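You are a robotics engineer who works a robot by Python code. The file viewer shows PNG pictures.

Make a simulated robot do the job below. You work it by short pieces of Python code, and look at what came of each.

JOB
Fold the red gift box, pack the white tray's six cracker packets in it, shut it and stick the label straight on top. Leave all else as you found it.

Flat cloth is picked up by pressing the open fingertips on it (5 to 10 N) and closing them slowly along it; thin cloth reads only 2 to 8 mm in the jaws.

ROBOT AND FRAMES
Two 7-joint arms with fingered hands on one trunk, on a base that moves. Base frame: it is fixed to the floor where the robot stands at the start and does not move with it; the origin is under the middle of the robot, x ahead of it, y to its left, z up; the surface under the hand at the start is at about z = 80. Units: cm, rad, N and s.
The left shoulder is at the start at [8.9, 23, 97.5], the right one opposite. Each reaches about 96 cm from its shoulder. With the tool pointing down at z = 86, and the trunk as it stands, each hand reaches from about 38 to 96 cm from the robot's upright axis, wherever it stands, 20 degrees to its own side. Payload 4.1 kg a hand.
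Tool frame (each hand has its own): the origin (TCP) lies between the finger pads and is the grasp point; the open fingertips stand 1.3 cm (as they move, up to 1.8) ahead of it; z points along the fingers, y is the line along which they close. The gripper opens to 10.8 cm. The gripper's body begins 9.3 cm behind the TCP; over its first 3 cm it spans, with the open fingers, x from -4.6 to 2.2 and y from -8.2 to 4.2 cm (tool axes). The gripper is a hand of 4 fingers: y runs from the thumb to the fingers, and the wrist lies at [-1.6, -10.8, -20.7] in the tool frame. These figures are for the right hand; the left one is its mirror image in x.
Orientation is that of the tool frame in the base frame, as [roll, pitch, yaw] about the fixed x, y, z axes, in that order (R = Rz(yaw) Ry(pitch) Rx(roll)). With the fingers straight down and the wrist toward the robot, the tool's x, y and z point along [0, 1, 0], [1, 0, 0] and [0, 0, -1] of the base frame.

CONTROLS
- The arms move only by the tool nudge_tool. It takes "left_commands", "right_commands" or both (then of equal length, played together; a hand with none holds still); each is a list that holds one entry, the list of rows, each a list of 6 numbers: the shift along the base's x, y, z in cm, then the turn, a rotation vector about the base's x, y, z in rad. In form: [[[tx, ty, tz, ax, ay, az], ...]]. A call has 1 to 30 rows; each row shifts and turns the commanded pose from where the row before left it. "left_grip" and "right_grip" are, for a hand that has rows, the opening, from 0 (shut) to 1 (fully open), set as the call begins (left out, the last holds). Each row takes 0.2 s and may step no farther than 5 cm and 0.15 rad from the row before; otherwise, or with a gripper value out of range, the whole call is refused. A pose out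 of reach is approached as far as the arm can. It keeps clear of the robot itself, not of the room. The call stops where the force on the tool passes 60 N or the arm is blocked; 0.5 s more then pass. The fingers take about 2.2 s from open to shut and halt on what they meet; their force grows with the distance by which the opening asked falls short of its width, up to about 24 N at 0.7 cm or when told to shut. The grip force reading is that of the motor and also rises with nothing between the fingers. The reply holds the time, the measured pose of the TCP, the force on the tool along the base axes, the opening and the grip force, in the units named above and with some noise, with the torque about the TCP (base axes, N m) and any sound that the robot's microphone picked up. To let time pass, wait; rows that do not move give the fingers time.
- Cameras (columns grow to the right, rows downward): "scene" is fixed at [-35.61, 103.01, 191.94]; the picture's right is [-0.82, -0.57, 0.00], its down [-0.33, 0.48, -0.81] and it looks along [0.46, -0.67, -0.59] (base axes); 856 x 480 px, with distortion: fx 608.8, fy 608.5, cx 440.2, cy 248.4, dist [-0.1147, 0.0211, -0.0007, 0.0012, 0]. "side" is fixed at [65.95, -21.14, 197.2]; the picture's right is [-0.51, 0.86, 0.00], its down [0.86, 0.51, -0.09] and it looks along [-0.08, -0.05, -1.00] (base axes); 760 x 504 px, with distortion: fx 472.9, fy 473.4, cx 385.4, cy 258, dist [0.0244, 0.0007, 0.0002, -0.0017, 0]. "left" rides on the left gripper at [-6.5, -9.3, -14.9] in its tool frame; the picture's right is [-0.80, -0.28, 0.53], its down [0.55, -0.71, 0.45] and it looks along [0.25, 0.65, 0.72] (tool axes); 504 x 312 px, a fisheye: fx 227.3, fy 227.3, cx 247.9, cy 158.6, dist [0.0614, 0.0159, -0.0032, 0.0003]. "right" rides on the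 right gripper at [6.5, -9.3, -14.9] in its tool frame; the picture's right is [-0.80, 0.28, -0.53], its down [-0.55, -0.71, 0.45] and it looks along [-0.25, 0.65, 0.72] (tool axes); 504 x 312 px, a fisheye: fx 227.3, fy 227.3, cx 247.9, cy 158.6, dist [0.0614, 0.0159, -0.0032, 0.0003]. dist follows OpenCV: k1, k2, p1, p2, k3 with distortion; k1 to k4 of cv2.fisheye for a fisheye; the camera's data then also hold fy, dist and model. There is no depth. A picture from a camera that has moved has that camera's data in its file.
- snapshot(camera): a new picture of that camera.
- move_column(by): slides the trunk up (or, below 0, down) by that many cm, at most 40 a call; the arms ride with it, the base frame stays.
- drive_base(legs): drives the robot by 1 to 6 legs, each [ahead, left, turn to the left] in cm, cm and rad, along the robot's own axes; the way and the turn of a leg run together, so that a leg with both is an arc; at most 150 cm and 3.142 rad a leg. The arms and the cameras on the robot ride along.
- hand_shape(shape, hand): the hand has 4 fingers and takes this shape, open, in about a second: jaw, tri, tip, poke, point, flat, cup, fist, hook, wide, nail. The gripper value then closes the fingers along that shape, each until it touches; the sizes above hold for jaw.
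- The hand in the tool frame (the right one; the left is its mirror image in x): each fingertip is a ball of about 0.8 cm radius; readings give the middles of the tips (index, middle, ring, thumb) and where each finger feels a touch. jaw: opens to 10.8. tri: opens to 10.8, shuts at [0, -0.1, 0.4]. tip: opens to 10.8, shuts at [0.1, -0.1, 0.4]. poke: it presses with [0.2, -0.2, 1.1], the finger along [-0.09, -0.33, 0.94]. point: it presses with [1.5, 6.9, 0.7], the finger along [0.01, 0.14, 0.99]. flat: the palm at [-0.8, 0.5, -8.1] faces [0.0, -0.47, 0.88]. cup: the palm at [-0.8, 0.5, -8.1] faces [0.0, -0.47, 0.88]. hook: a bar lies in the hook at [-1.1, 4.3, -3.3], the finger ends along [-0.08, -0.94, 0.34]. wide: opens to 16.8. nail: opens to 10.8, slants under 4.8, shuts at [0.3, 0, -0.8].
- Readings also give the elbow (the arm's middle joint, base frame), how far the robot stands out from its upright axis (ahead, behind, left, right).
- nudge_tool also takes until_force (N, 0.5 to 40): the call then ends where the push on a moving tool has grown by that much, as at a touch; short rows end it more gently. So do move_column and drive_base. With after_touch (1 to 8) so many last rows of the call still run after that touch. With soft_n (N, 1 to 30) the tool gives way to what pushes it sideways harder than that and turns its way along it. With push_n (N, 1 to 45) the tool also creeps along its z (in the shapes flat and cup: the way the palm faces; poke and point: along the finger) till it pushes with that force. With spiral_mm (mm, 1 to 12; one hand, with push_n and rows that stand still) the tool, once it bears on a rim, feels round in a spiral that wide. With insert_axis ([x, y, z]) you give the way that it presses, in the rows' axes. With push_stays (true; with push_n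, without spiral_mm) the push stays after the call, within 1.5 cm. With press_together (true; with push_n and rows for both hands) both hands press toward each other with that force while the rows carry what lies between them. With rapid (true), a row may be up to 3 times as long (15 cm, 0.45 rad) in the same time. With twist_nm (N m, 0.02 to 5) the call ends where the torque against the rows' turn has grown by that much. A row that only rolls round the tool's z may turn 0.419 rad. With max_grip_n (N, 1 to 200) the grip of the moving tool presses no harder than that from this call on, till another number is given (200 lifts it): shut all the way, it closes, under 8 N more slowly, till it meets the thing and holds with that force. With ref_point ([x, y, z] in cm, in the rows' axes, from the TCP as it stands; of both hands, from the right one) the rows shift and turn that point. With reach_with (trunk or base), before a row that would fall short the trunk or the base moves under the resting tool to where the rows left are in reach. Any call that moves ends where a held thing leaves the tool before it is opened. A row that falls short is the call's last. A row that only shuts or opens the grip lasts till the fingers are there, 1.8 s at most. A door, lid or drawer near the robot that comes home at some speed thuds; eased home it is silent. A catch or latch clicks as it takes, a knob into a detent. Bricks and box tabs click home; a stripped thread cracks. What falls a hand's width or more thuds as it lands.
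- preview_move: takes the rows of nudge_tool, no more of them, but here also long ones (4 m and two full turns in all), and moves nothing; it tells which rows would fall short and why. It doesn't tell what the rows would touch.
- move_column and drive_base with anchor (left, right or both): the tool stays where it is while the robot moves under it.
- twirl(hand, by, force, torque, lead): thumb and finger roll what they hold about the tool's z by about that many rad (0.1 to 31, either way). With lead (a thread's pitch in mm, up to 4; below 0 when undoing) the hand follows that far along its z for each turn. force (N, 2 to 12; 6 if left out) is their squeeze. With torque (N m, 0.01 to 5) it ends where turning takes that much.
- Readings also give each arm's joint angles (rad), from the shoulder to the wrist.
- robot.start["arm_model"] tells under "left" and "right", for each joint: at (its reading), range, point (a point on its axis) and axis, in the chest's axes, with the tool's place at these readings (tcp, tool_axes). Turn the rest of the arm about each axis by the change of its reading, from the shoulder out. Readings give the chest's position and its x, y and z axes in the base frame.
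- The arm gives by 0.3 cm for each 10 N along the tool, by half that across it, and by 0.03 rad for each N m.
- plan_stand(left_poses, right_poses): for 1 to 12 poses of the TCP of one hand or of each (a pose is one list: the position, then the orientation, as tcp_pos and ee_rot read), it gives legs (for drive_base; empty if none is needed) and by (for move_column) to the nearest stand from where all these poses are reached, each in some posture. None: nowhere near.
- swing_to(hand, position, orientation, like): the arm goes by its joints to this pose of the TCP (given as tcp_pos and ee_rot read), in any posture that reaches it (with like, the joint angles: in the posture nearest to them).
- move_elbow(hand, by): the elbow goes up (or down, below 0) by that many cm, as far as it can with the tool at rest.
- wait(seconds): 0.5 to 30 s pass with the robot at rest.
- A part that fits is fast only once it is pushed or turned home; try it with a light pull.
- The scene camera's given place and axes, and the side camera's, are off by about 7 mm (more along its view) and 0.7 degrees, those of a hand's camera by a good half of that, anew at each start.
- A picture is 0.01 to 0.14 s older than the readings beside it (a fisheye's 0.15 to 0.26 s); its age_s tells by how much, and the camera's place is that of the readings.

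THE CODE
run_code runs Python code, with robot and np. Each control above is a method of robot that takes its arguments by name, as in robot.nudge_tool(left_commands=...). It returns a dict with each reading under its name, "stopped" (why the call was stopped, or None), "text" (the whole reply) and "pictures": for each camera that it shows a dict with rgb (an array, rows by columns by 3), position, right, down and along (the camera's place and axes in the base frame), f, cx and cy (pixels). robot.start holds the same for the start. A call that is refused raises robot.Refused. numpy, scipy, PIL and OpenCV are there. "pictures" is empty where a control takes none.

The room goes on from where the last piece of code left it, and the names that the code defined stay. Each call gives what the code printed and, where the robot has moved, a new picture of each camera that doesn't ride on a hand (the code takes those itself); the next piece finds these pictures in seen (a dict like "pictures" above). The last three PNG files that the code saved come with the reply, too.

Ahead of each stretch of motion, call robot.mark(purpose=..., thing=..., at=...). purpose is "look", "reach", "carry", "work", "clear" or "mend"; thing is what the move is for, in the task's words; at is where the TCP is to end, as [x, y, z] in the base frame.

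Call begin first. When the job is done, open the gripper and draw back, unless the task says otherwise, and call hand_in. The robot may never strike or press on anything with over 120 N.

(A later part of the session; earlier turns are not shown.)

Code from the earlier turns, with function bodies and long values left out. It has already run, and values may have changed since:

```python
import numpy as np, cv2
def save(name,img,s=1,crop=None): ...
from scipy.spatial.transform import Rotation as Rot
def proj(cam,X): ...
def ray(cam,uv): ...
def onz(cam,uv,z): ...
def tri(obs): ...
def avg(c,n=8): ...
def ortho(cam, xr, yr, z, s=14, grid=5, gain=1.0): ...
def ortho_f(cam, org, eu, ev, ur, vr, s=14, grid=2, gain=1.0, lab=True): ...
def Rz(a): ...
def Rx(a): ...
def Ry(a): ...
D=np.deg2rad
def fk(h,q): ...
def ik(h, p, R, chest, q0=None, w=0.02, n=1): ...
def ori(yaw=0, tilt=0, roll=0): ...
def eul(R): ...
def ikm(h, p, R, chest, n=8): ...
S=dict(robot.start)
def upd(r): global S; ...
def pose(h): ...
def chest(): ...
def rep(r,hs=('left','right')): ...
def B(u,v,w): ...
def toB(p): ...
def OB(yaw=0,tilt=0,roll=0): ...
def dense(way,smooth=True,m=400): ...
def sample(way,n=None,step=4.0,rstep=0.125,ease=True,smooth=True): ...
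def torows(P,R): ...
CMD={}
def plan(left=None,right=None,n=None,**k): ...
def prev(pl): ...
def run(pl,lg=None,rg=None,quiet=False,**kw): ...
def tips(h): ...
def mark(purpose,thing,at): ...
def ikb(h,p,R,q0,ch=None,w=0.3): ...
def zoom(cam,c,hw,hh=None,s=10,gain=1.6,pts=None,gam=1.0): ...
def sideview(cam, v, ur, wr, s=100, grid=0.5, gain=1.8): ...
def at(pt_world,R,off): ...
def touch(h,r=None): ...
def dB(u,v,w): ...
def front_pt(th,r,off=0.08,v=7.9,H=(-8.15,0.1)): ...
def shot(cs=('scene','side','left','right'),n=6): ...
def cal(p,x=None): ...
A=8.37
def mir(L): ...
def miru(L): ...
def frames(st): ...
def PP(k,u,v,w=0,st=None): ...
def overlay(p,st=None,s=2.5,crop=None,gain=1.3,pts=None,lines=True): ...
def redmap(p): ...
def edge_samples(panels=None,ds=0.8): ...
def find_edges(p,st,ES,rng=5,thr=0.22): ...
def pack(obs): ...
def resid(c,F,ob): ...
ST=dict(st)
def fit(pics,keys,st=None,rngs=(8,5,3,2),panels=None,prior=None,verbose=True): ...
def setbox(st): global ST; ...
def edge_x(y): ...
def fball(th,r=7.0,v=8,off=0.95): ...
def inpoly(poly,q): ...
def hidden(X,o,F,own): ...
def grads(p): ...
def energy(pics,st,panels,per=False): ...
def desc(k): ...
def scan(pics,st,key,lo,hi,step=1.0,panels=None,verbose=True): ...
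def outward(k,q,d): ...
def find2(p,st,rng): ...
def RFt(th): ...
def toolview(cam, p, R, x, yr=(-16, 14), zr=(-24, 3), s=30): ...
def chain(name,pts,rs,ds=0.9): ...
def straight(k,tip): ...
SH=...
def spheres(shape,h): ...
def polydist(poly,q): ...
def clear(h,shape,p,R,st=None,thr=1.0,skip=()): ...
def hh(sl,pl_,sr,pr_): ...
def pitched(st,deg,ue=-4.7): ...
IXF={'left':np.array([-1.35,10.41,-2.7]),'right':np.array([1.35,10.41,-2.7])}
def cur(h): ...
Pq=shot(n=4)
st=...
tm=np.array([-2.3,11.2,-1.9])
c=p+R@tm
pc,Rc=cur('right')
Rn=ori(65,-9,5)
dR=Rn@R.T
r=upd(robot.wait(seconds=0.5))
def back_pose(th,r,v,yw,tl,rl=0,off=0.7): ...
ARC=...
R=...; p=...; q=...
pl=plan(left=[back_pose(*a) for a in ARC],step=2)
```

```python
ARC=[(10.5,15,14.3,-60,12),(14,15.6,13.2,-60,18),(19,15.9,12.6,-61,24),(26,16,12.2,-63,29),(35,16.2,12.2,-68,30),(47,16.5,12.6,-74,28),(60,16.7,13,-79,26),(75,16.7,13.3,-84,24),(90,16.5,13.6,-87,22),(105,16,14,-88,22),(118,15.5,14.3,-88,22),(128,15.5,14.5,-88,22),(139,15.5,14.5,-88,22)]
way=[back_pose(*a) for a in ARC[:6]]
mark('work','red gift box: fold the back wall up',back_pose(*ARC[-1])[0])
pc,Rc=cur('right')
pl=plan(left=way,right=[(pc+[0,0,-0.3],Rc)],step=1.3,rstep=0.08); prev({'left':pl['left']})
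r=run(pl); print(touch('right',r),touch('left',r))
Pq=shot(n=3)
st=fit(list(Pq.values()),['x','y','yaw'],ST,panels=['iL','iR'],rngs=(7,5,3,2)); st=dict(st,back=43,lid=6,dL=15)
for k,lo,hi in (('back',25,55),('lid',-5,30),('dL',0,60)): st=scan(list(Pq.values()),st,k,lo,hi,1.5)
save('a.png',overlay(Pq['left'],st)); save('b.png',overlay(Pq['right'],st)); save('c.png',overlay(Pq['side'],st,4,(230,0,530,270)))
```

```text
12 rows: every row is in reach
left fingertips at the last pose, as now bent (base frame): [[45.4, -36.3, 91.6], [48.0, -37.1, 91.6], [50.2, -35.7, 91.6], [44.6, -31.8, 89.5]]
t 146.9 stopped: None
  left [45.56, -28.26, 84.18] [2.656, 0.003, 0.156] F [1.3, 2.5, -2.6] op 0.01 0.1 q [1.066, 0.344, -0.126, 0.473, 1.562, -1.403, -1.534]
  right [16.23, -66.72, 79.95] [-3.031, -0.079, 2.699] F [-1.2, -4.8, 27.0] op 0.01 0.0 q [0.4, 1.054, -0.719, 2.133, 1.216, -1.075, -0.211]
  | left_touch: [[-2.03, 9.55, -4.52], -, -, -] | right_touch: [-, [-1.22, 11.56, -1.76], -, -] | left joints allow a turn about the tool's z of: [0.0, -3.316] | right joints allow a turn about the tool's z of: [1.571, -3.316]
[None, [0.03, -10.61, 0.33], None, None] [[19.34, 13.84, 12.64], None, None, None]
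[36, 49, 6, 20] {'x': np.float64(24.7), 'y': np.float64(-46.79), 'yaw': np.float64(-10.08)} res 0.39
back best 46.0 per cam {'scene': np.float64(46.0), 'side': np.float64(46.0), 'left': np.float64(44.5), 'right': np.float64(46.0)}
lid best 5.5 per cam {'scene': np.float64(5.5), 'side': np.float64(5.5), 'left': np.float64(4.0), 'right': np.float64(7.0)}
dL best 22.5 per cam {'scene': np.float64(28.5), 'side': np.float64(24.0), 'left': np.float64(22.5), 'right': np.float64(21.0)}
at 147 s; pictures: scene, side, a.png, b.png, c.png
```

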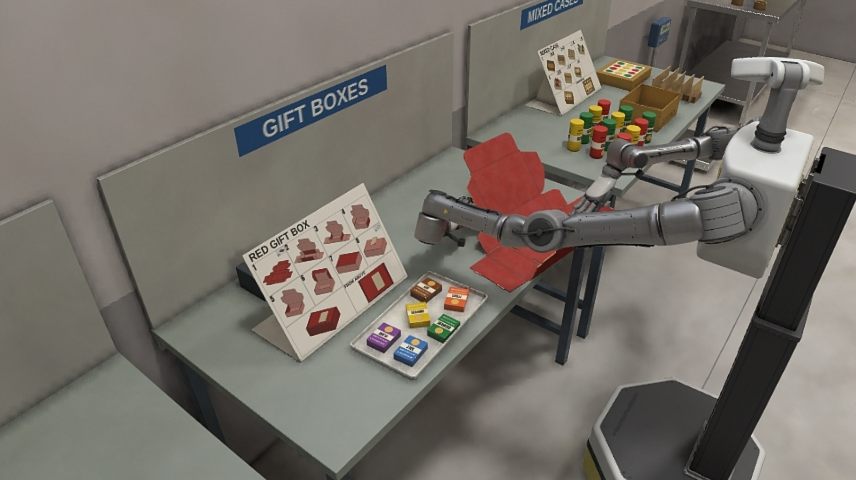

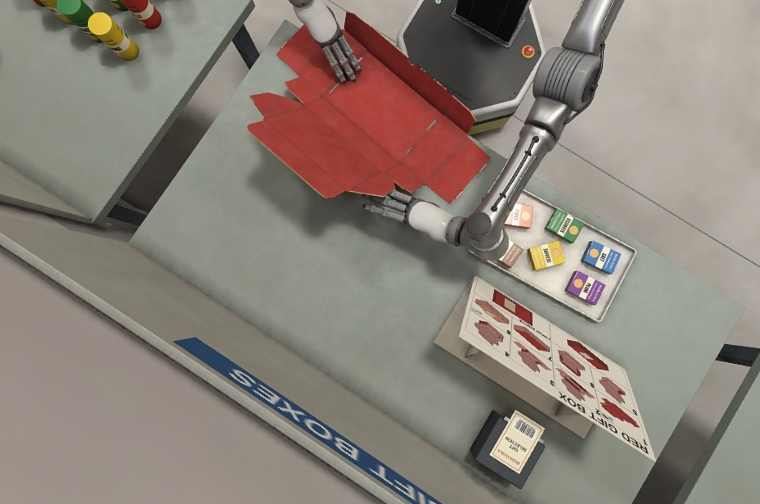

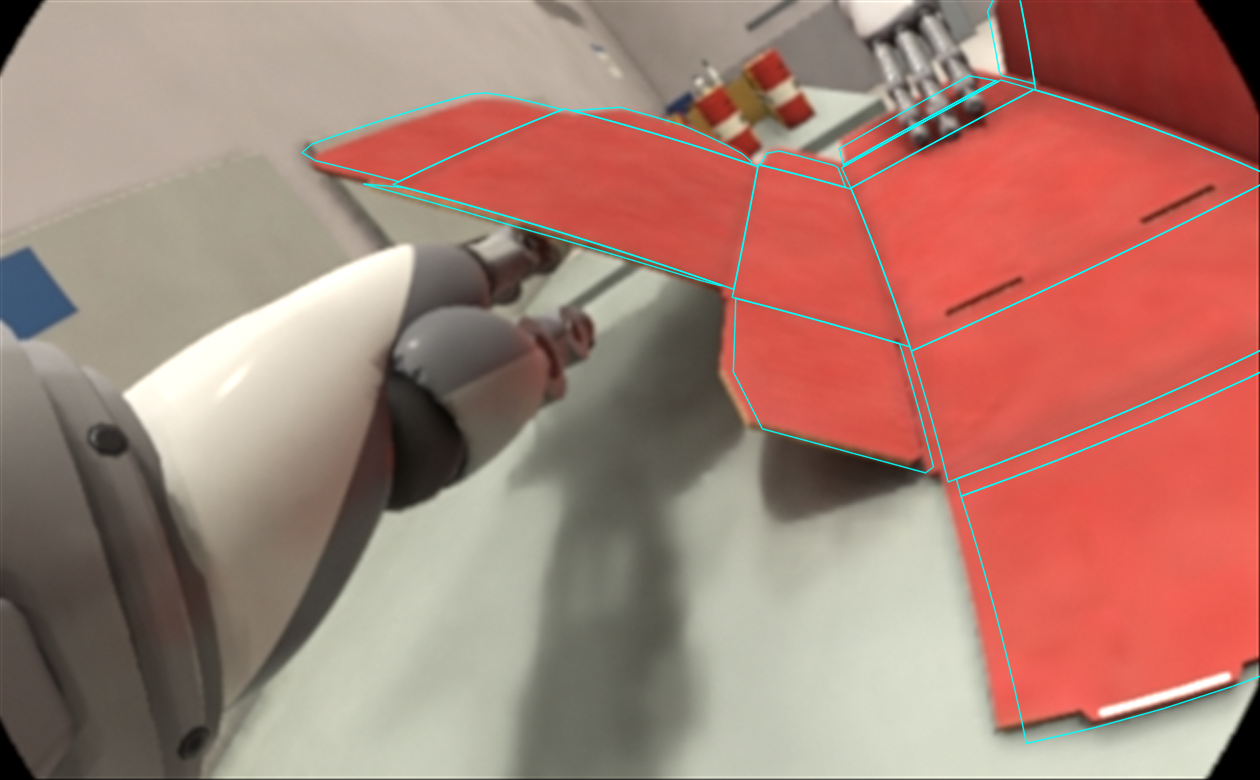

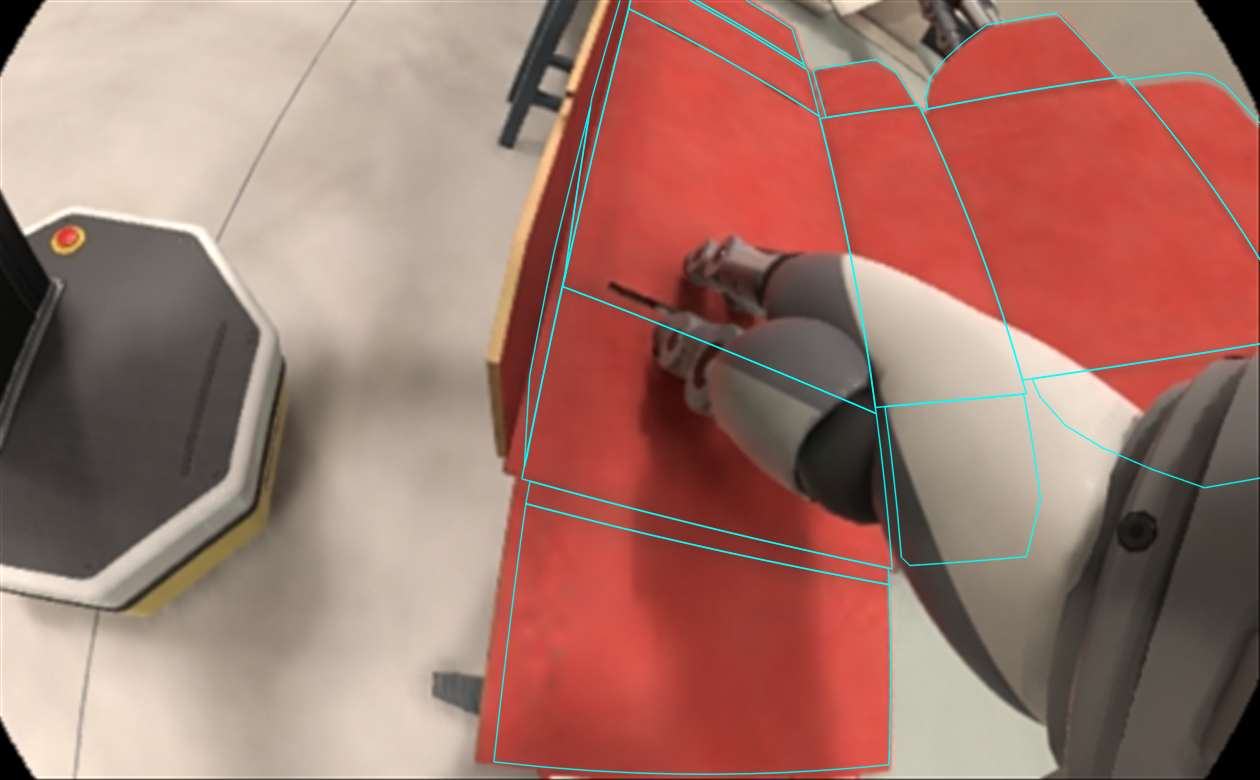

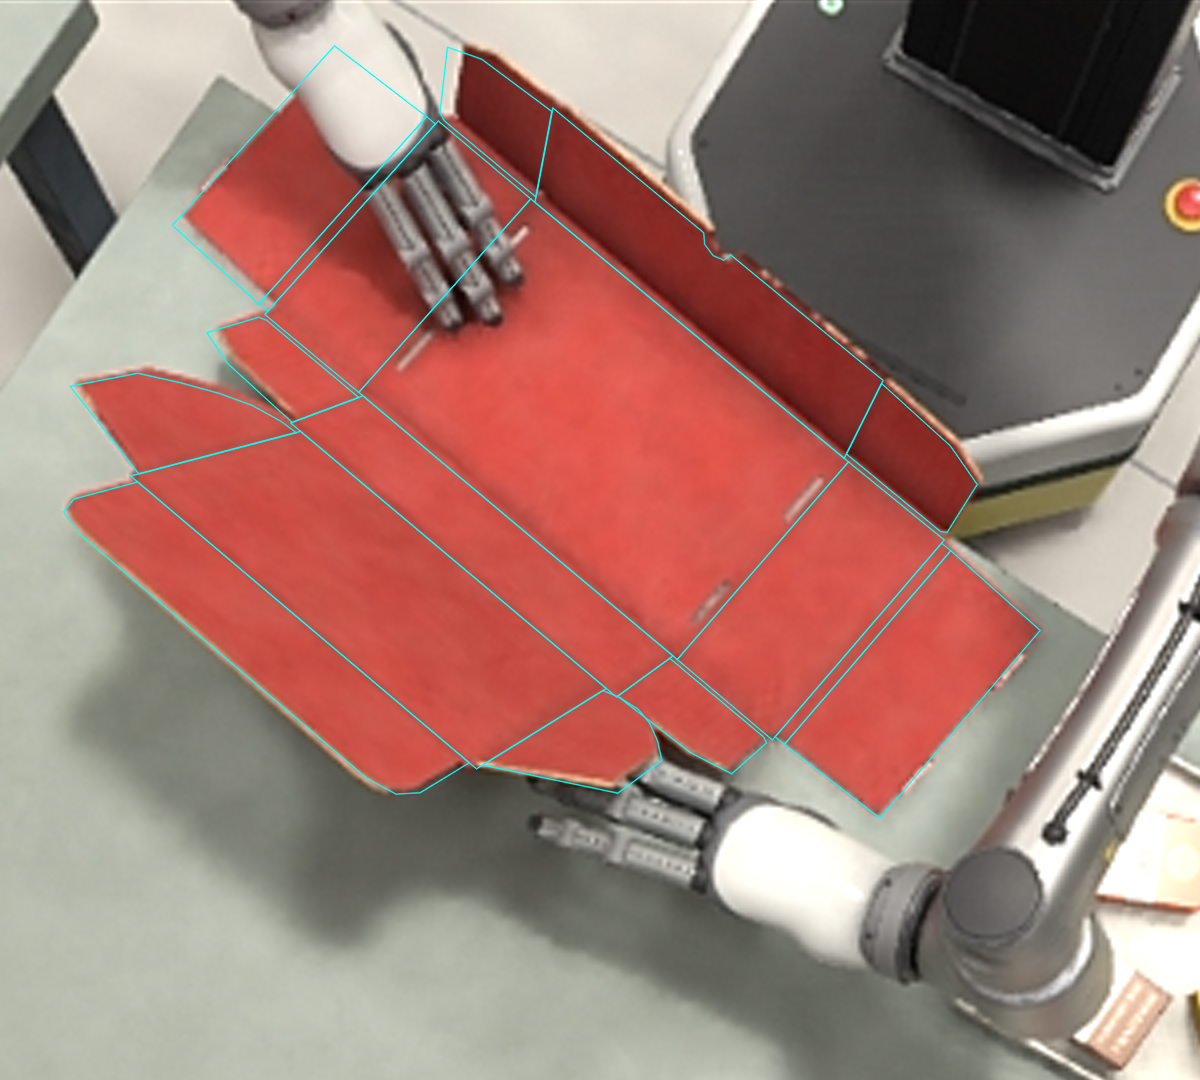

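```python
def refit(Pq,st,keys=(),rngs=(7,5,3,2)):
    st=fit(list(Pq.values()),['x','y','yaw'],st,panels=['iL','iR','front','eFL','eFR'],rngs=rngs)
    for k,lo,hi in keys: st=scan(list(Pq.values()),st,k,lo,hi,1.5)
    return st
setbox(dict(st,x=24.6,y=-46.6))
way=[back_pose(*a) for a in ((58,16.3,12.9,-77,27),(68,16.4,13.1,-81,25),(78,16.5,13.3,-84,24))]
r=run(plan(left=way,step=1.5,rstep=0.08)); print(touch('right',r),touch('left',r))
Pq=shot(n=3); st=refit(Pq,dict(ST,back=76,lid=4,dL=15),(('back',60,90),('lid',-5,20),('dL',0,50)))
save('a.png',overlay(Pq['left'],st)); save('c.png',overlay(Pq['side'],st,4,(230,0,530,270)))
```

```text
t 148.0 stopped: None
  left [45.57, -28.6, 84.75] [2.659, 0.003, 0.125] F [1.9, 2.5, -0.9] op 10.39 0.1 q [1.115, 0.333, -0.117, 0.386, 1.557, -1.429, -1.587]
  | left_touch: [[-1.92, 9.52, -4.32], -, -, -] | left hand out of reach, approached as far as the arm can: row 2 (row 2: the arm is stretched; short by 0.9 cm and 0.052 rad) | right_touch: [-, [-1.25, 11.43, -1.65], -, -] | left joints allow a turn about the tool's z of: [0.0, 0.0]
[None, [-0.42, -10.42, 0.26], None, None] [[17.59, 14.69, 13.0], None, None, None]
[35, 86, 15, 11] {'x': np.float64(24.34), 'y': np.float64(-46.67), 'yaw': np.float64(-10.81)} res 0.32
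back best 60.0 per cam {'scene': np.float64(60.0), 'side': np.float64(75.0), 'left': np.float64(60.0), 'right': np.float64(70.5)}
lid best -2.0 per cam {'scene': np.float64(-5.0), 'side': np.float64(5.5), 'left': np.float64(-2.0), 'right': np.float64(19.0)}
dL best 0.0 per cam {'scene': np.float64(7.5), 'side': np.float64(0.0), 'left': np.float64(1.5), 'right': np.float64(0.0)}
at 148 s; pictures: scene, side, a.png, c.png
```

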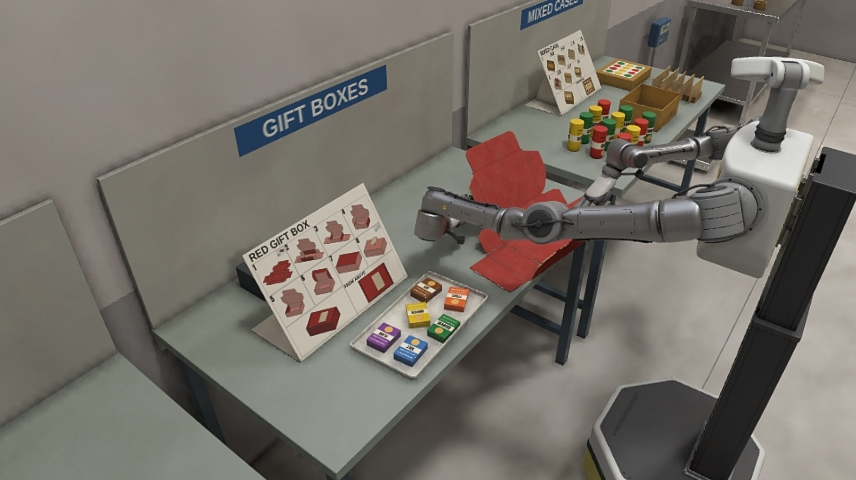

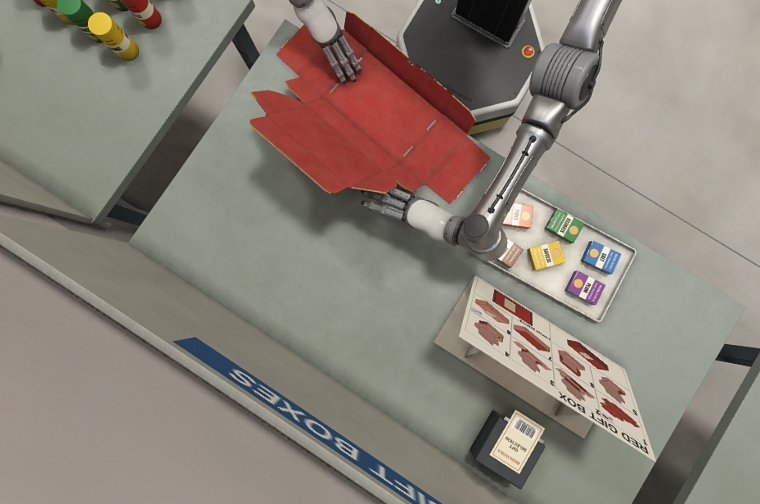

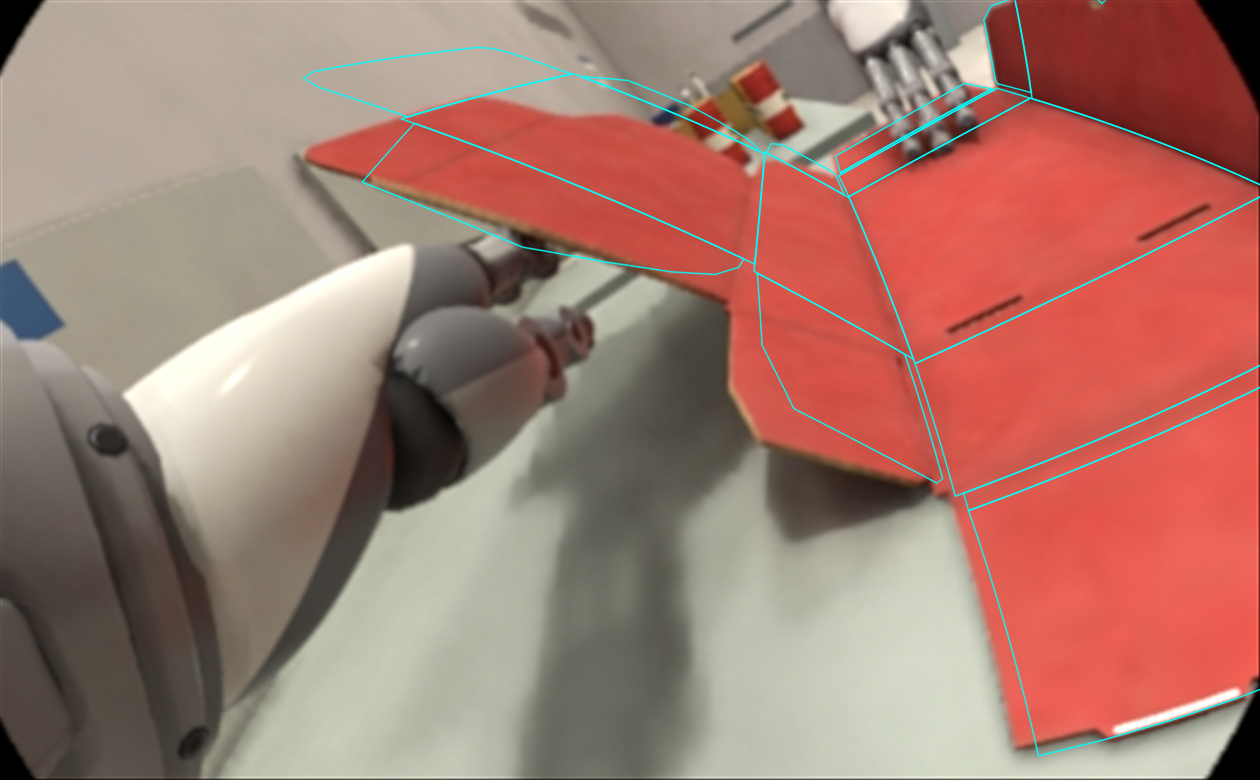

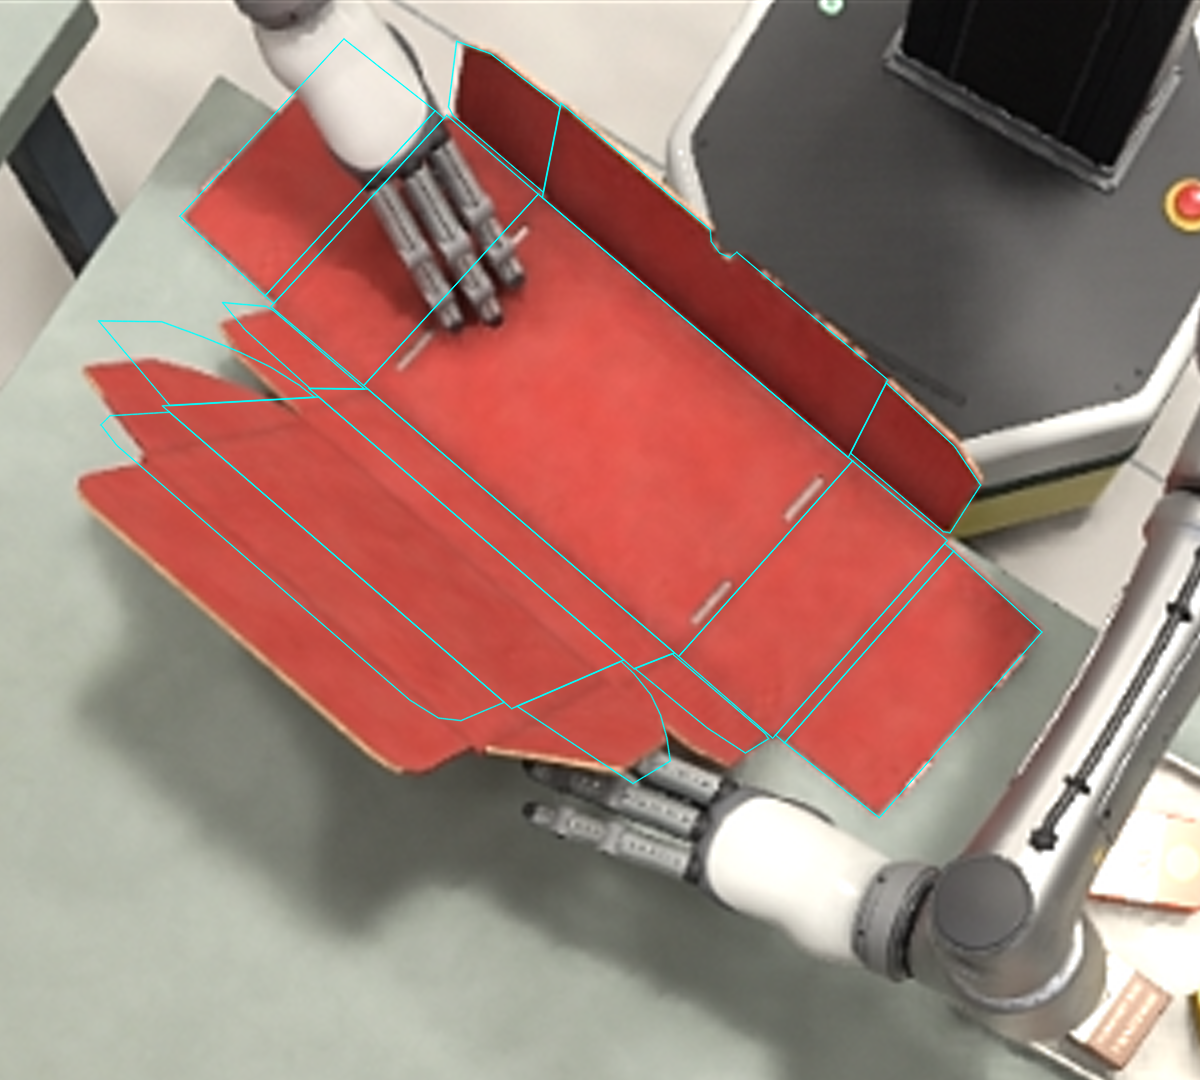

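```python
setbox(dict(st,back=50,lid=5,dL=20)); CMD.pop('left',None); print(toB(tips('left')).round(2))
way=[back_pose(*a) for a in ((58,15.8,13.4,-70,26),(68,15.8,13.5,-73,24),(80,15.8,13.6,-78,22))]
pl=plan(left=way,step=1.5,rstep=0.08); rr=prev(pl)
if 'every row' in rr['text']:
    r=run(pl); print(touch('right',r),touch('left',r))
    Pq=shot(n=3); st=refit(Pq,dict(ST,back=78,lid=4,dL=15),(('back',60,90),('lid',-5,20),('dL',0,50)))
    save('a.png',overlay(Pq['left'],st)); save('c.png',overlay(Pq['side'],st,4,(230,0,530,270)))
```

```text
[[18.81 13.71 12.  ]
 [21.48 13.33 11.9 ]
 [23.46 15.17 11.95]
 [17.18 18.06  9.92]]
8 rows: every row is in reach
left fingertips at the last pose, as now bent (base frame): [[38.4, -35.5, 95.7], [40.7, -36.7, 95.5], [43.2, -35.6, 95.6], [38.1, -30.8, 94.1]]
t 150.0 stopped: None
  left [39.46, -27.08, 89.24] [2.761, -0.005, 0.027] F [1.2, 0.6, -1.2] op 10.39 0.1 q [0.827, 0.44, -0.173, 1.159, 1.532, -1.539, -1.154]
  | left_touch: [[-1.95, 9.3, -4.17], -, -, -] | right_touch: [-, [-1.14, 11.52, -1.61], -, -] | left joints allow a turn about the tool's z of: [0.524, -4.014]
[None, [-0.22, -10.14, 0.16], None, None] [[10.75, 14.73, 16.56], None, None, None]
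[47, 68, 49, 9] {'x': np.float64(23.81), 'y': np.float64(-46.4), 'yaw': np.float64(-8.87)} res 0.42
back best 72.0 per cam {'scene': np.float64(75.0), 'side': np.float64(72.0), 'left': np.float64(73.5), 'right': np.float64(70.5)}
lid best 8.5 per cam {'scene': np.float64(8.5), 'side': np.float64(4.0), 'left': np.float64(7.0), 'right': np.float64(1.0)}
dL best 16.5 per cam {'scene': np.float64(18.0), 'side': np.float64(16.5), 'left': np.float64(15.0), 'right': np.float64(16.5)}
at 150 s; pictures: scene, side, a.png, c.png
```

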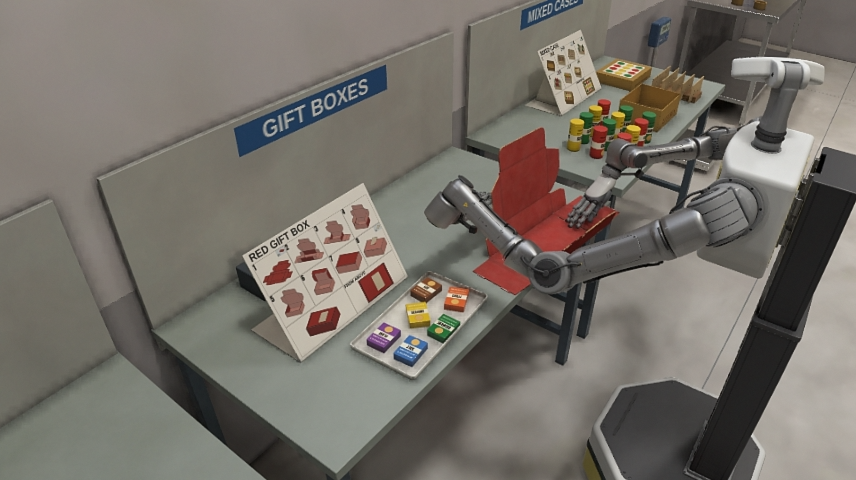

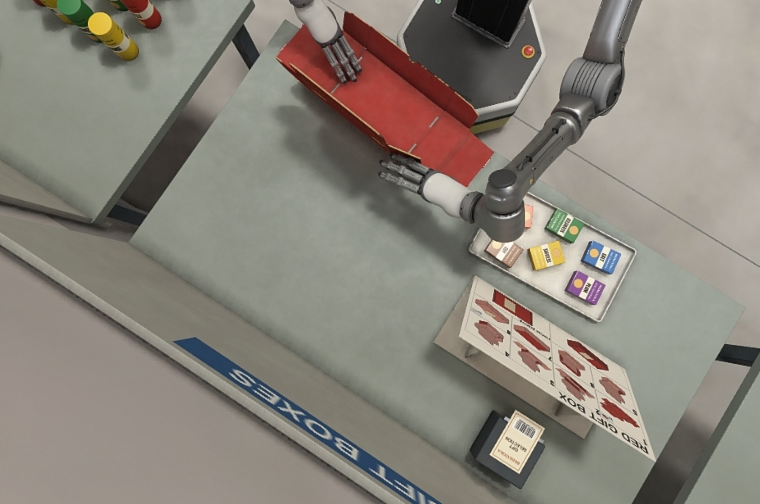

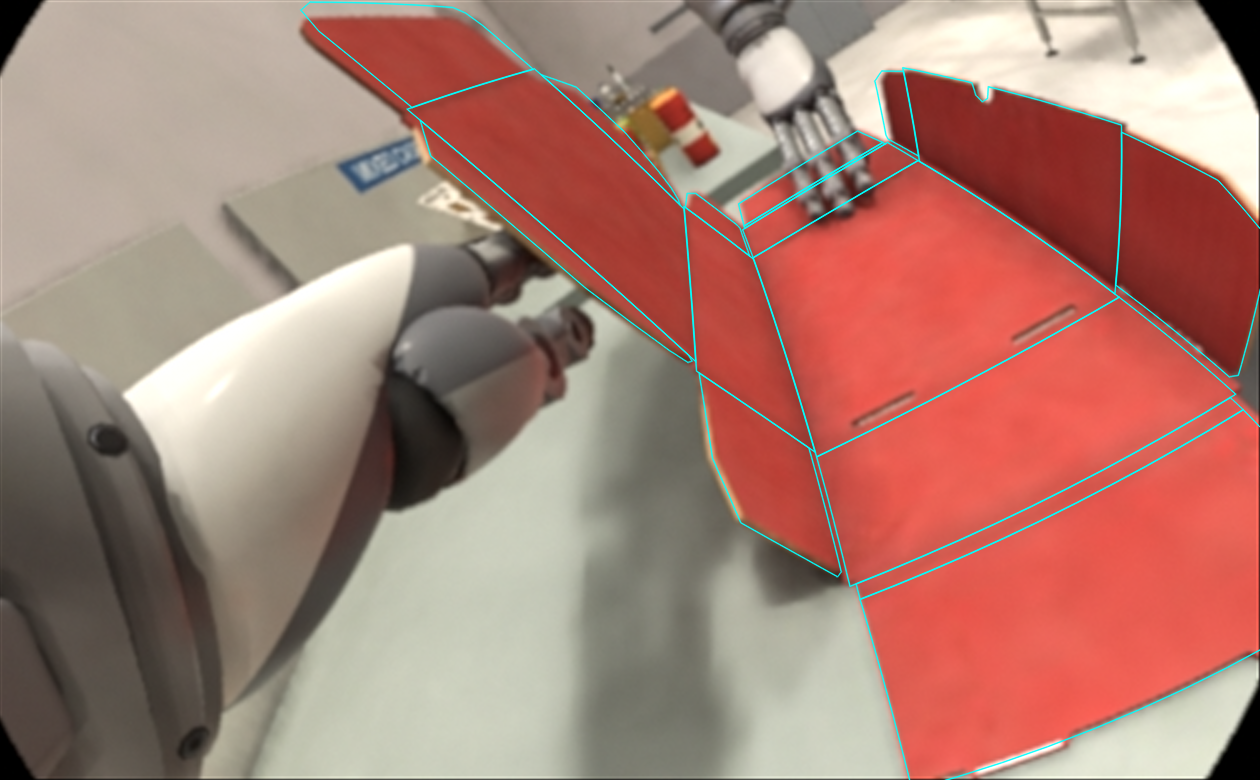

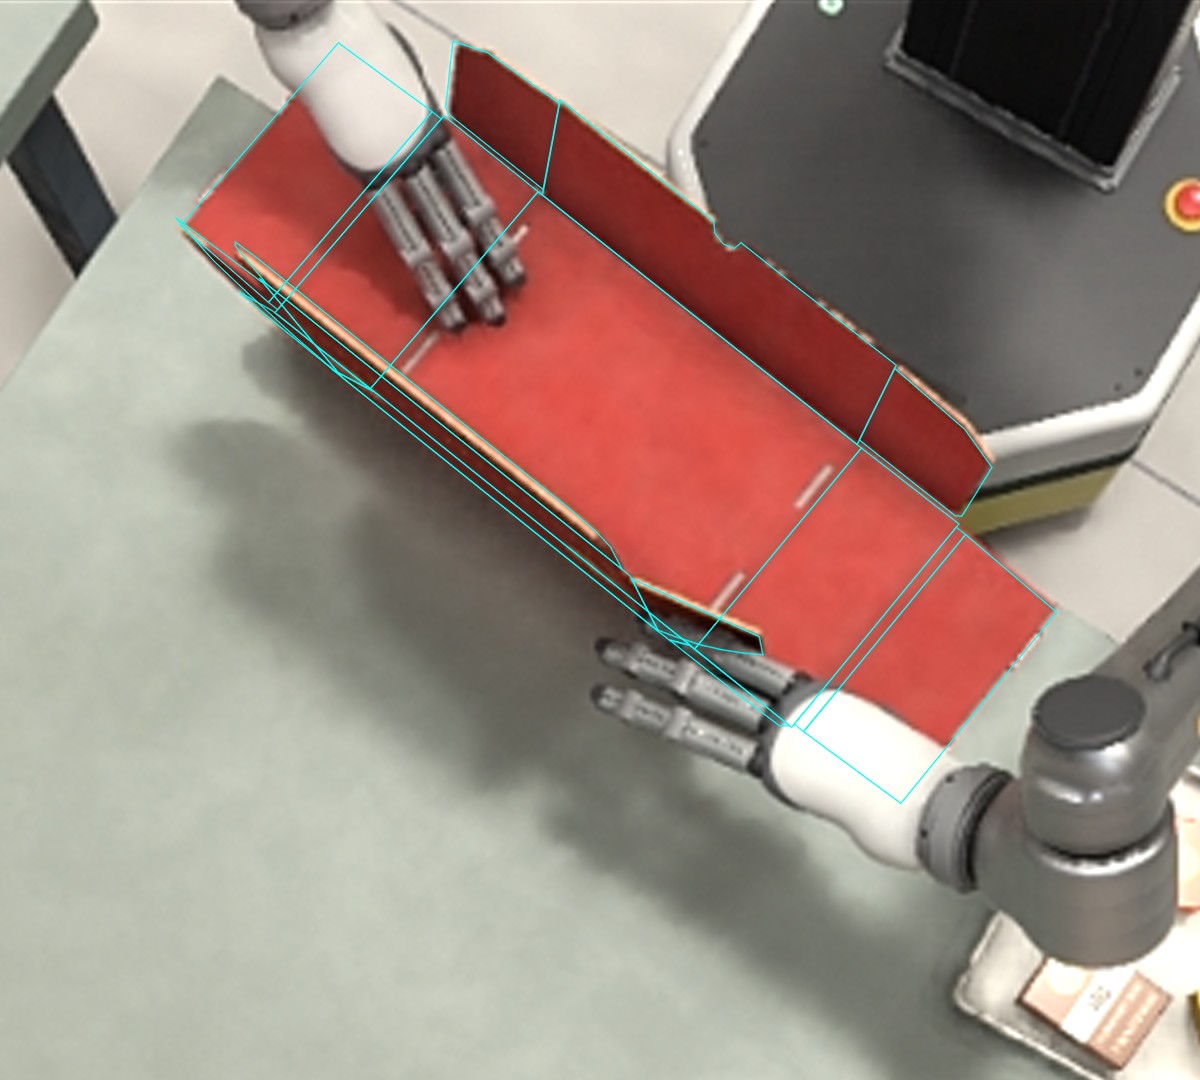

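```python
setbox(dict(st,back=73,lid=6,dL=16))
p,R=pose('right'); tm=np.array([-1.2,11.55,-1.7]); c=p+R@tm; print(toB(c),Rot.from_matrix(R).as_euler('xyz'))
for yw,tl,rl in ((65,-7,4),(65,-2,1),(58,-1,0),(65,1,0)):
    Rn=ori(yw,tl,rl); print((yw,tl,rl),[(a,clear('right','flat',c-Rn@tm,Rn,dict(ST,back=a,lid=5),0.8,skip=('table','floor','oR'))) for a in (125,132,138)],(np.array(SH['flat']['th'][-1])@Rn.T-tm@Rn.T)[2]-0.85)
```

```text
[  0.08317129 -10.28687848   0.24561402] [-3.029 -0.079  2.703]
(65, -7, 4) [(125, 'palmT-dR 0.7'), (132, 'palmT-dR -0.2, ri0-dR 0.5'), (138, 'palm0-dR -1.3, mi0-dR -0.4, ri0-dR 0.1, ix0-dR 0.7, ri0-eBR 0.8')] 1.4139769579724106
(65, -2, 1) [(125, ''), (132, 'palmT-dR 0.6'), (138, 'palmT-dR -0.4, mi0-dR 0.5, ri0-dR 0.6')] 0.7584242426061084
(58, -1, 0) [(125, ''), (132, ''), (138, 'palmT-dR -0.0, ri0-dR 0.6')] 0.6067776399216759
(65, 1, 0) [(125, ''), (132, ''), (138, 'palmT-dR 0.2')] 0.3928111370005801
at 150 s; pictures: none, as the robot has not moved
```

```python
pc,Rc=cur('right'); p,R=pose('right'); dv=Rot.from_matrix(Rc@R.T).as_rotvec(); dp=pc-p; print(dp,dv)
k=0.6; Rn=ori(63,-1,0); pn=c-Rn@tm
tgtR=(pn+k*dp,Rot.from_rotvec(k*dv).as_matrix()@Rn)
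way=[back_pose(*a) for a in ((92,15.6,13.8,-82,22),(105,15.4,14,-85,22),(117,15.2,14.3,-87,22),(128,15.2,14.4,-87,22))]
mark('work','red gift box: crease the back wall',way[-1][0])
pl=plan(left=way,right=[tgtR],step=1.6,rstep=0.08); rr=prev(pl)
r=run(pl); print(touch('right',r),touch('left',r))
Pq=shot(n=3); st=refit(Pq,dict(ST,back=123,lid=5,dL=12),(('back',110,135),('lid',-5,20),('dL',0,40),('dR',-15,15)))
save('a.png',overlay(Pq['left'],st)); save('b.png',overlay(Pq['right'],st)); save('c.png',overlay(Pq['side'],st,4,(230,0,530,270)))
```

```text
[-0.45577559 -0.28693106 -0.86916338] [-0.03665715  0.02626833  0.00595406]
11 rows: every row is in reach
left fingertips at the last pose, as now bent (base frame): [[25.4, -32.1, 92.6], [27.7, -33.6, 92.5], [30.3, -32.8, 92.6], [25.8, -27.4, 91.0]]
right fingertips at the last pose, as now bent (base frame): [[19.4, -56.7, 79.6], [22.0, -56.8, 79.0], [23.7, -58.7, 79.4], [17.0, -61.1, 80.4]]
t 153.4 stopped: None
  left [27.73, -23.57, 86.16] [2.755, -0.001, -0.107] F [1.7, 0.6, 0.8] op 10.39 0.1 q [0.536, 0.525, -0.133, 1.569, 1.628, -1.634, -1.103]
  right [15.85, -66.36, 78.96] [-3.117, -0.004, 2.674] F [-0.1, 1.3, 19.0] op 0.01 0.1 q [0.302, 1.052, -0.7, 2.168, 1.093, -0.951, -0.209]
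  | left_touch: [[-1.79, 10.32, -2.21], -, -, -] | right_touch: [-, [-1.19, 11.4, -1.68], -, -] | left joints allow a turn about the tool's z of: [2.269, -2.618] | right joints allow a turn about the tool's z of: [2.443, -3.491]
[None, [-0.13, -10.43, 0.35], None, None] [[-1.02, 14.36, 12.1], None, None, None]
[25, 28, 35, 21] {'x': np.float64(24.3), 'y': np.float64(-46.57), 'yaw': np.float64(-8.37)} res 0.43
back best 125.0 per cam {'scene': np.float64(125.0), 'side': np.float64(125.0), 'left': np.float64(132.5), 'right': np.float64(125.0)}
lid best 5.5 per cam {'scene': np.float64(4.0), 'side': np.float64(5.5), 'left': np.float64(19.0), 'right': np.float64(4.0)}
dL best 15.0 per cam {'scene': np.float64(18.0), 'side': np.float64(12.0), 'left': np.float64(13.5), 'right': np.float64(36.0)}
dR best -1.5 per cam {'scene': np.float64(15.0), 'side': np.float64(4.5), 'left': np.float64(7.5), 'right': np.float64(-1.5)}
at 153 s; pictures: scene, side, a.png, b.png, c.png
```

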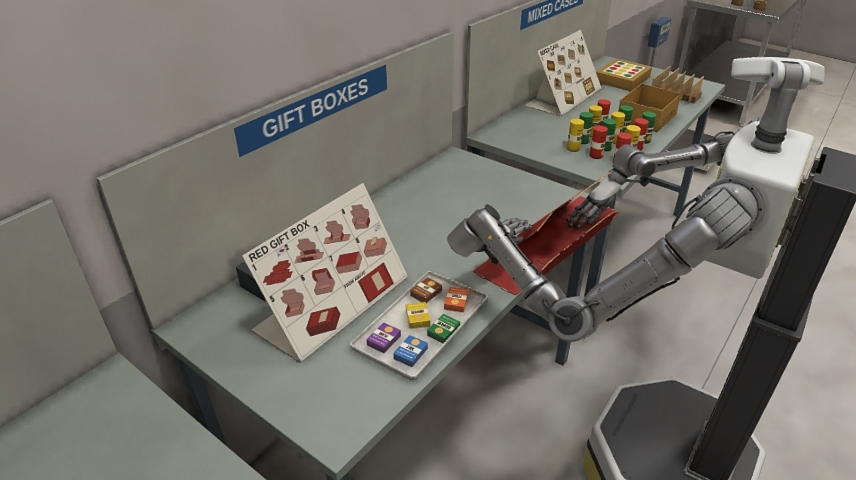

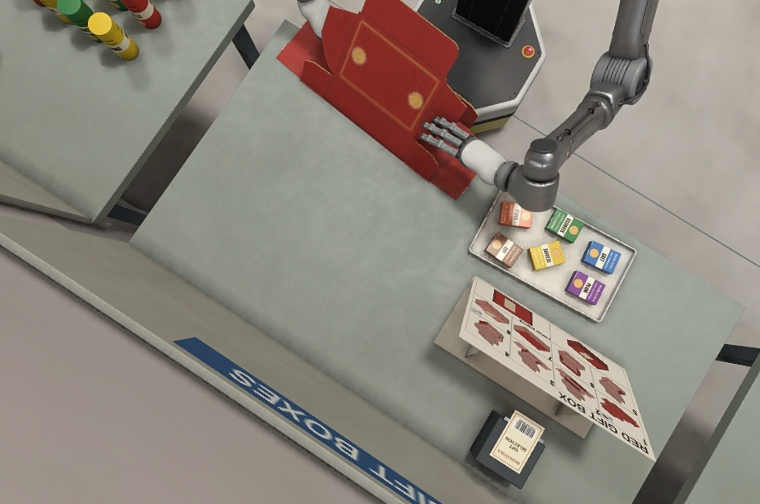

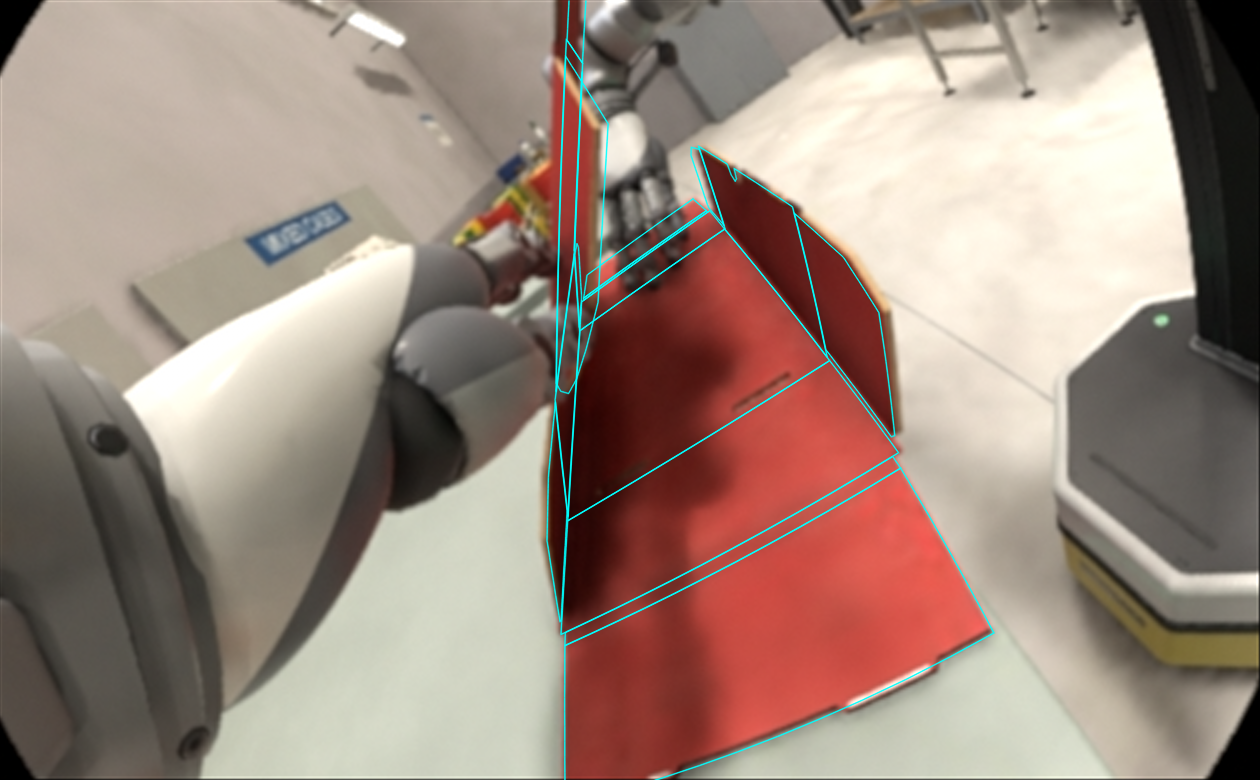

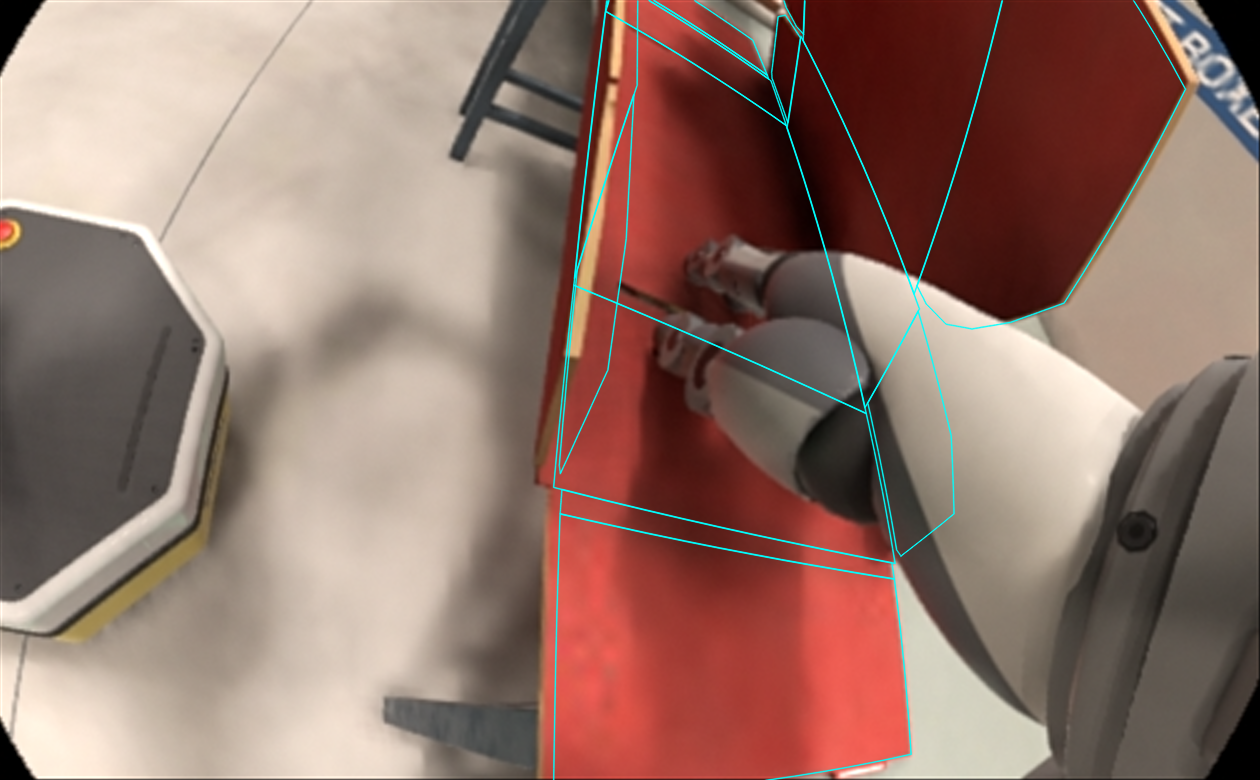

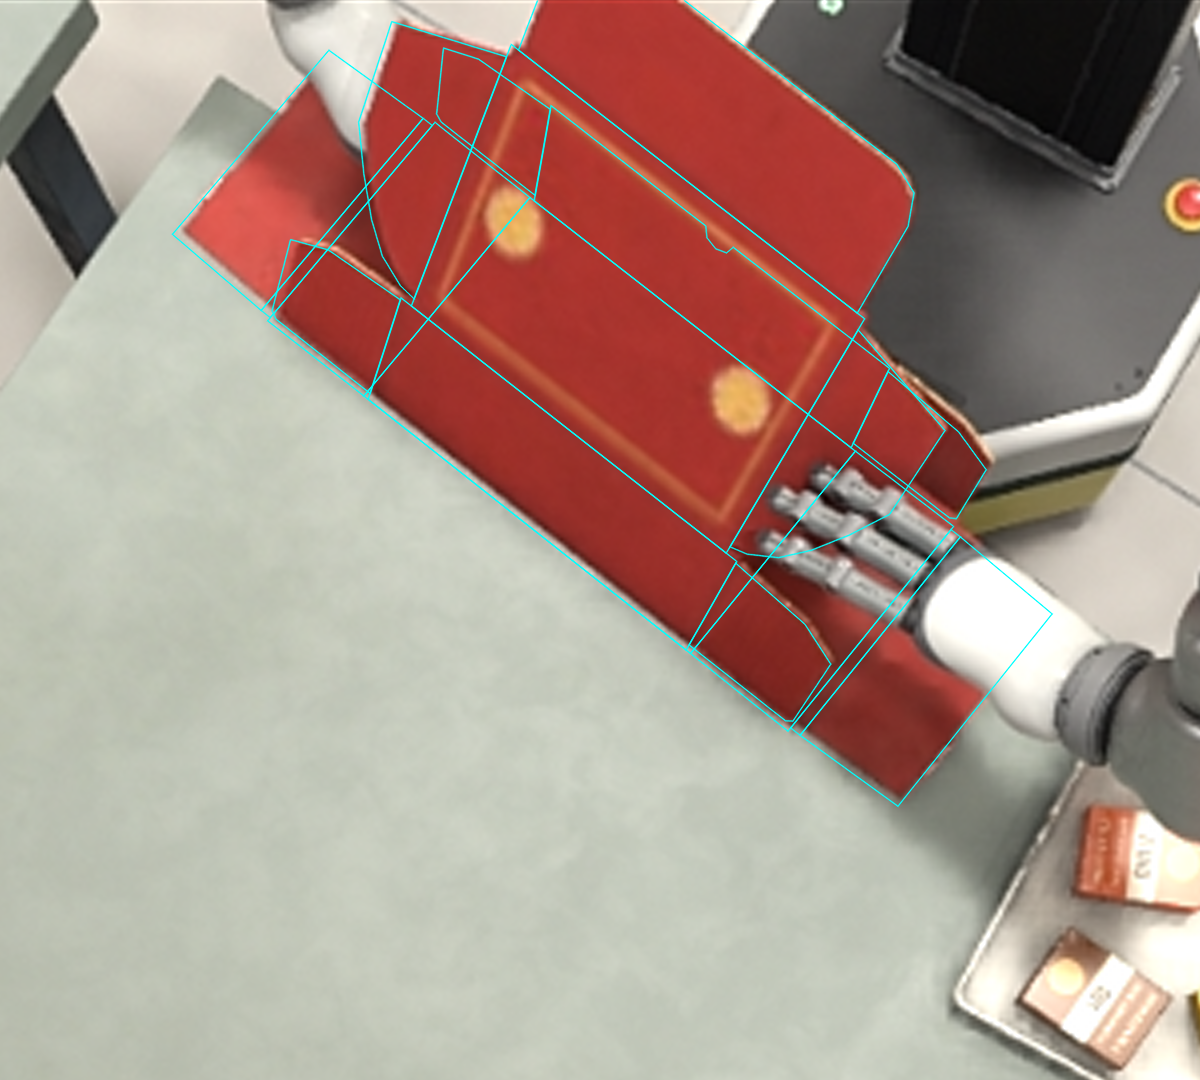

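```python
setbox(dict(st,x=24.0,back=125,lid=5,dL=15,dR=0))
way=[back_pose(*a) for a in ((136,15,14.2,-87,22),(144,15,14.0,-87,22))]
r=run(plan(left=way,step=0.7,ease=False),until_force=3); print(touch('left',r))
r=upd(robot.wait(seconds=1.0)); print(r['left_mean force'],r['right_mean force'])
Pq=shot(n=2); st=dict(ST,back=136,lid=8)
for k,lo,hi in (('back',125,145),('lid',-5,25),('back',125,145)): st=scan(list(Pq.values()),st,k,lo,hi,1.5)
save('b.png',overlay(Pq['right'],st))
way=[back_pose(*a) for a in ((128,15.2,14.4,-87,22),(112,15.4,14.6,-85,22),(96,15.6,14.8,-81,22),(80,15.6,15.0,-76,22),(64,15.4,15.4,-70,22))]
mark('clear','red gift box: back wall',way[-1][0])
pl=plan(left=way,step=2.4); rr=prev(pl)
r=run(pl); print(touch('left',r))
Pq=shot(n=3); st=refit(Pq,dict(ST,back=66,lid=5,dL=10),(('back',55,85),('lid',-5,20),('dL',0,40),('dR',-15,15)))
save('a.png',overlay(Pq['left'],st)); save('c.png',overlay(Pq['side'],st,4,(230,0,530,270)))
```

```text
t 155.6 stopped: None
  left [24.61, -23.69, 83.23] [2.748, 0.001, -0.09] F [1.2, 1.7, 1.5] op 10.39 0.2 q [0.435, 0.52, -0.134, 1.646, 1.611, -1.597, -1.115]
  | left_touch: [[-1.5, 10.35, -2.22], -, -, [-1.88, 5.6, -2.37]] | right_touch: [-, [-1.04, 11.5, -1.69], -, -] | left joints allow a turn about the tool's z of: [2.269, -2.618]
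[[-3.73, 13.95, 9.25], None, None, [-4.36, 18.36, 7.57]]
[1.92, 1.44, 1.84] [-0.69, -0.02, 18.73]
back best 129.5 per cam {'scene': np.float64(137.0), 'side': np.float64(138.5), 'left': np.float64(129.5), 'right': np.float64(143.0)}
lid best 8.5 per cam {'scene': np.float64(19.0), 'side': np.float64(8.5), 'left': np.float64(8.5), 'right': np.float64(19.0)}
back best 129.5 per cam {'scene': np.float64(129.5), 'side': np.float64(138.5), 'left': np.float64(129.5), 'right': np.float64(141.5)}
10 rows: every row is in reach
left fingertips at the last pose, as now bent (base frame): [[41.6, -33.7, 93.7], [44.2, -34.4, 93.6], [46.4, -32.8, 93.7], [40.6, -29.0, 92.3]]
t 159.2 stopped: None
  left [40.95, -24.92, 87.48] [2.753, -0.002, 0.2] F [-0.6, 0.2, -0.6] op 10.37 0.0 q [0.766, 0.45, -0.148, 1.194, 1.471, -1.414, -1.086]
  | right_touch: [-, [-1.03, 11.44, -1.73], -, -] | left joints allow a turn about the tool's z of: [0.698, -3.84]
None
[41, 71, 40, 23] {'x': np.float64(23.96), 'y': np.float64(-46.51), 'yaw': np.float64(-8.49)} res 0.44
back best 64.0 per cam {'scene': np.float64(65.5), 'side': np.float64(62.5), 'left': np.float64(64.0), 'right': np.float64(67.0)}
lid best 5.5 per cam {'scene': np.float64(7.0), 'side': np.float64(2.5), 'left': np.float64(4.0), 'right': np.float64(5.5)}
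dL best 13.5 per cam {'scene': np.float64(15.0), 'side': np.float64(12.0), 'left': np.float64(13.5), 'right': np.float64(21.0)}
dR best 1.5 per cam {'scene': np.float64(1.5), 'side': np.float64(1.5), 'left': np.float64(-1.5), 'right': np.float64(7.5)}
at 159 s; pictures: scene, side, b.png, a.png, c.png
```

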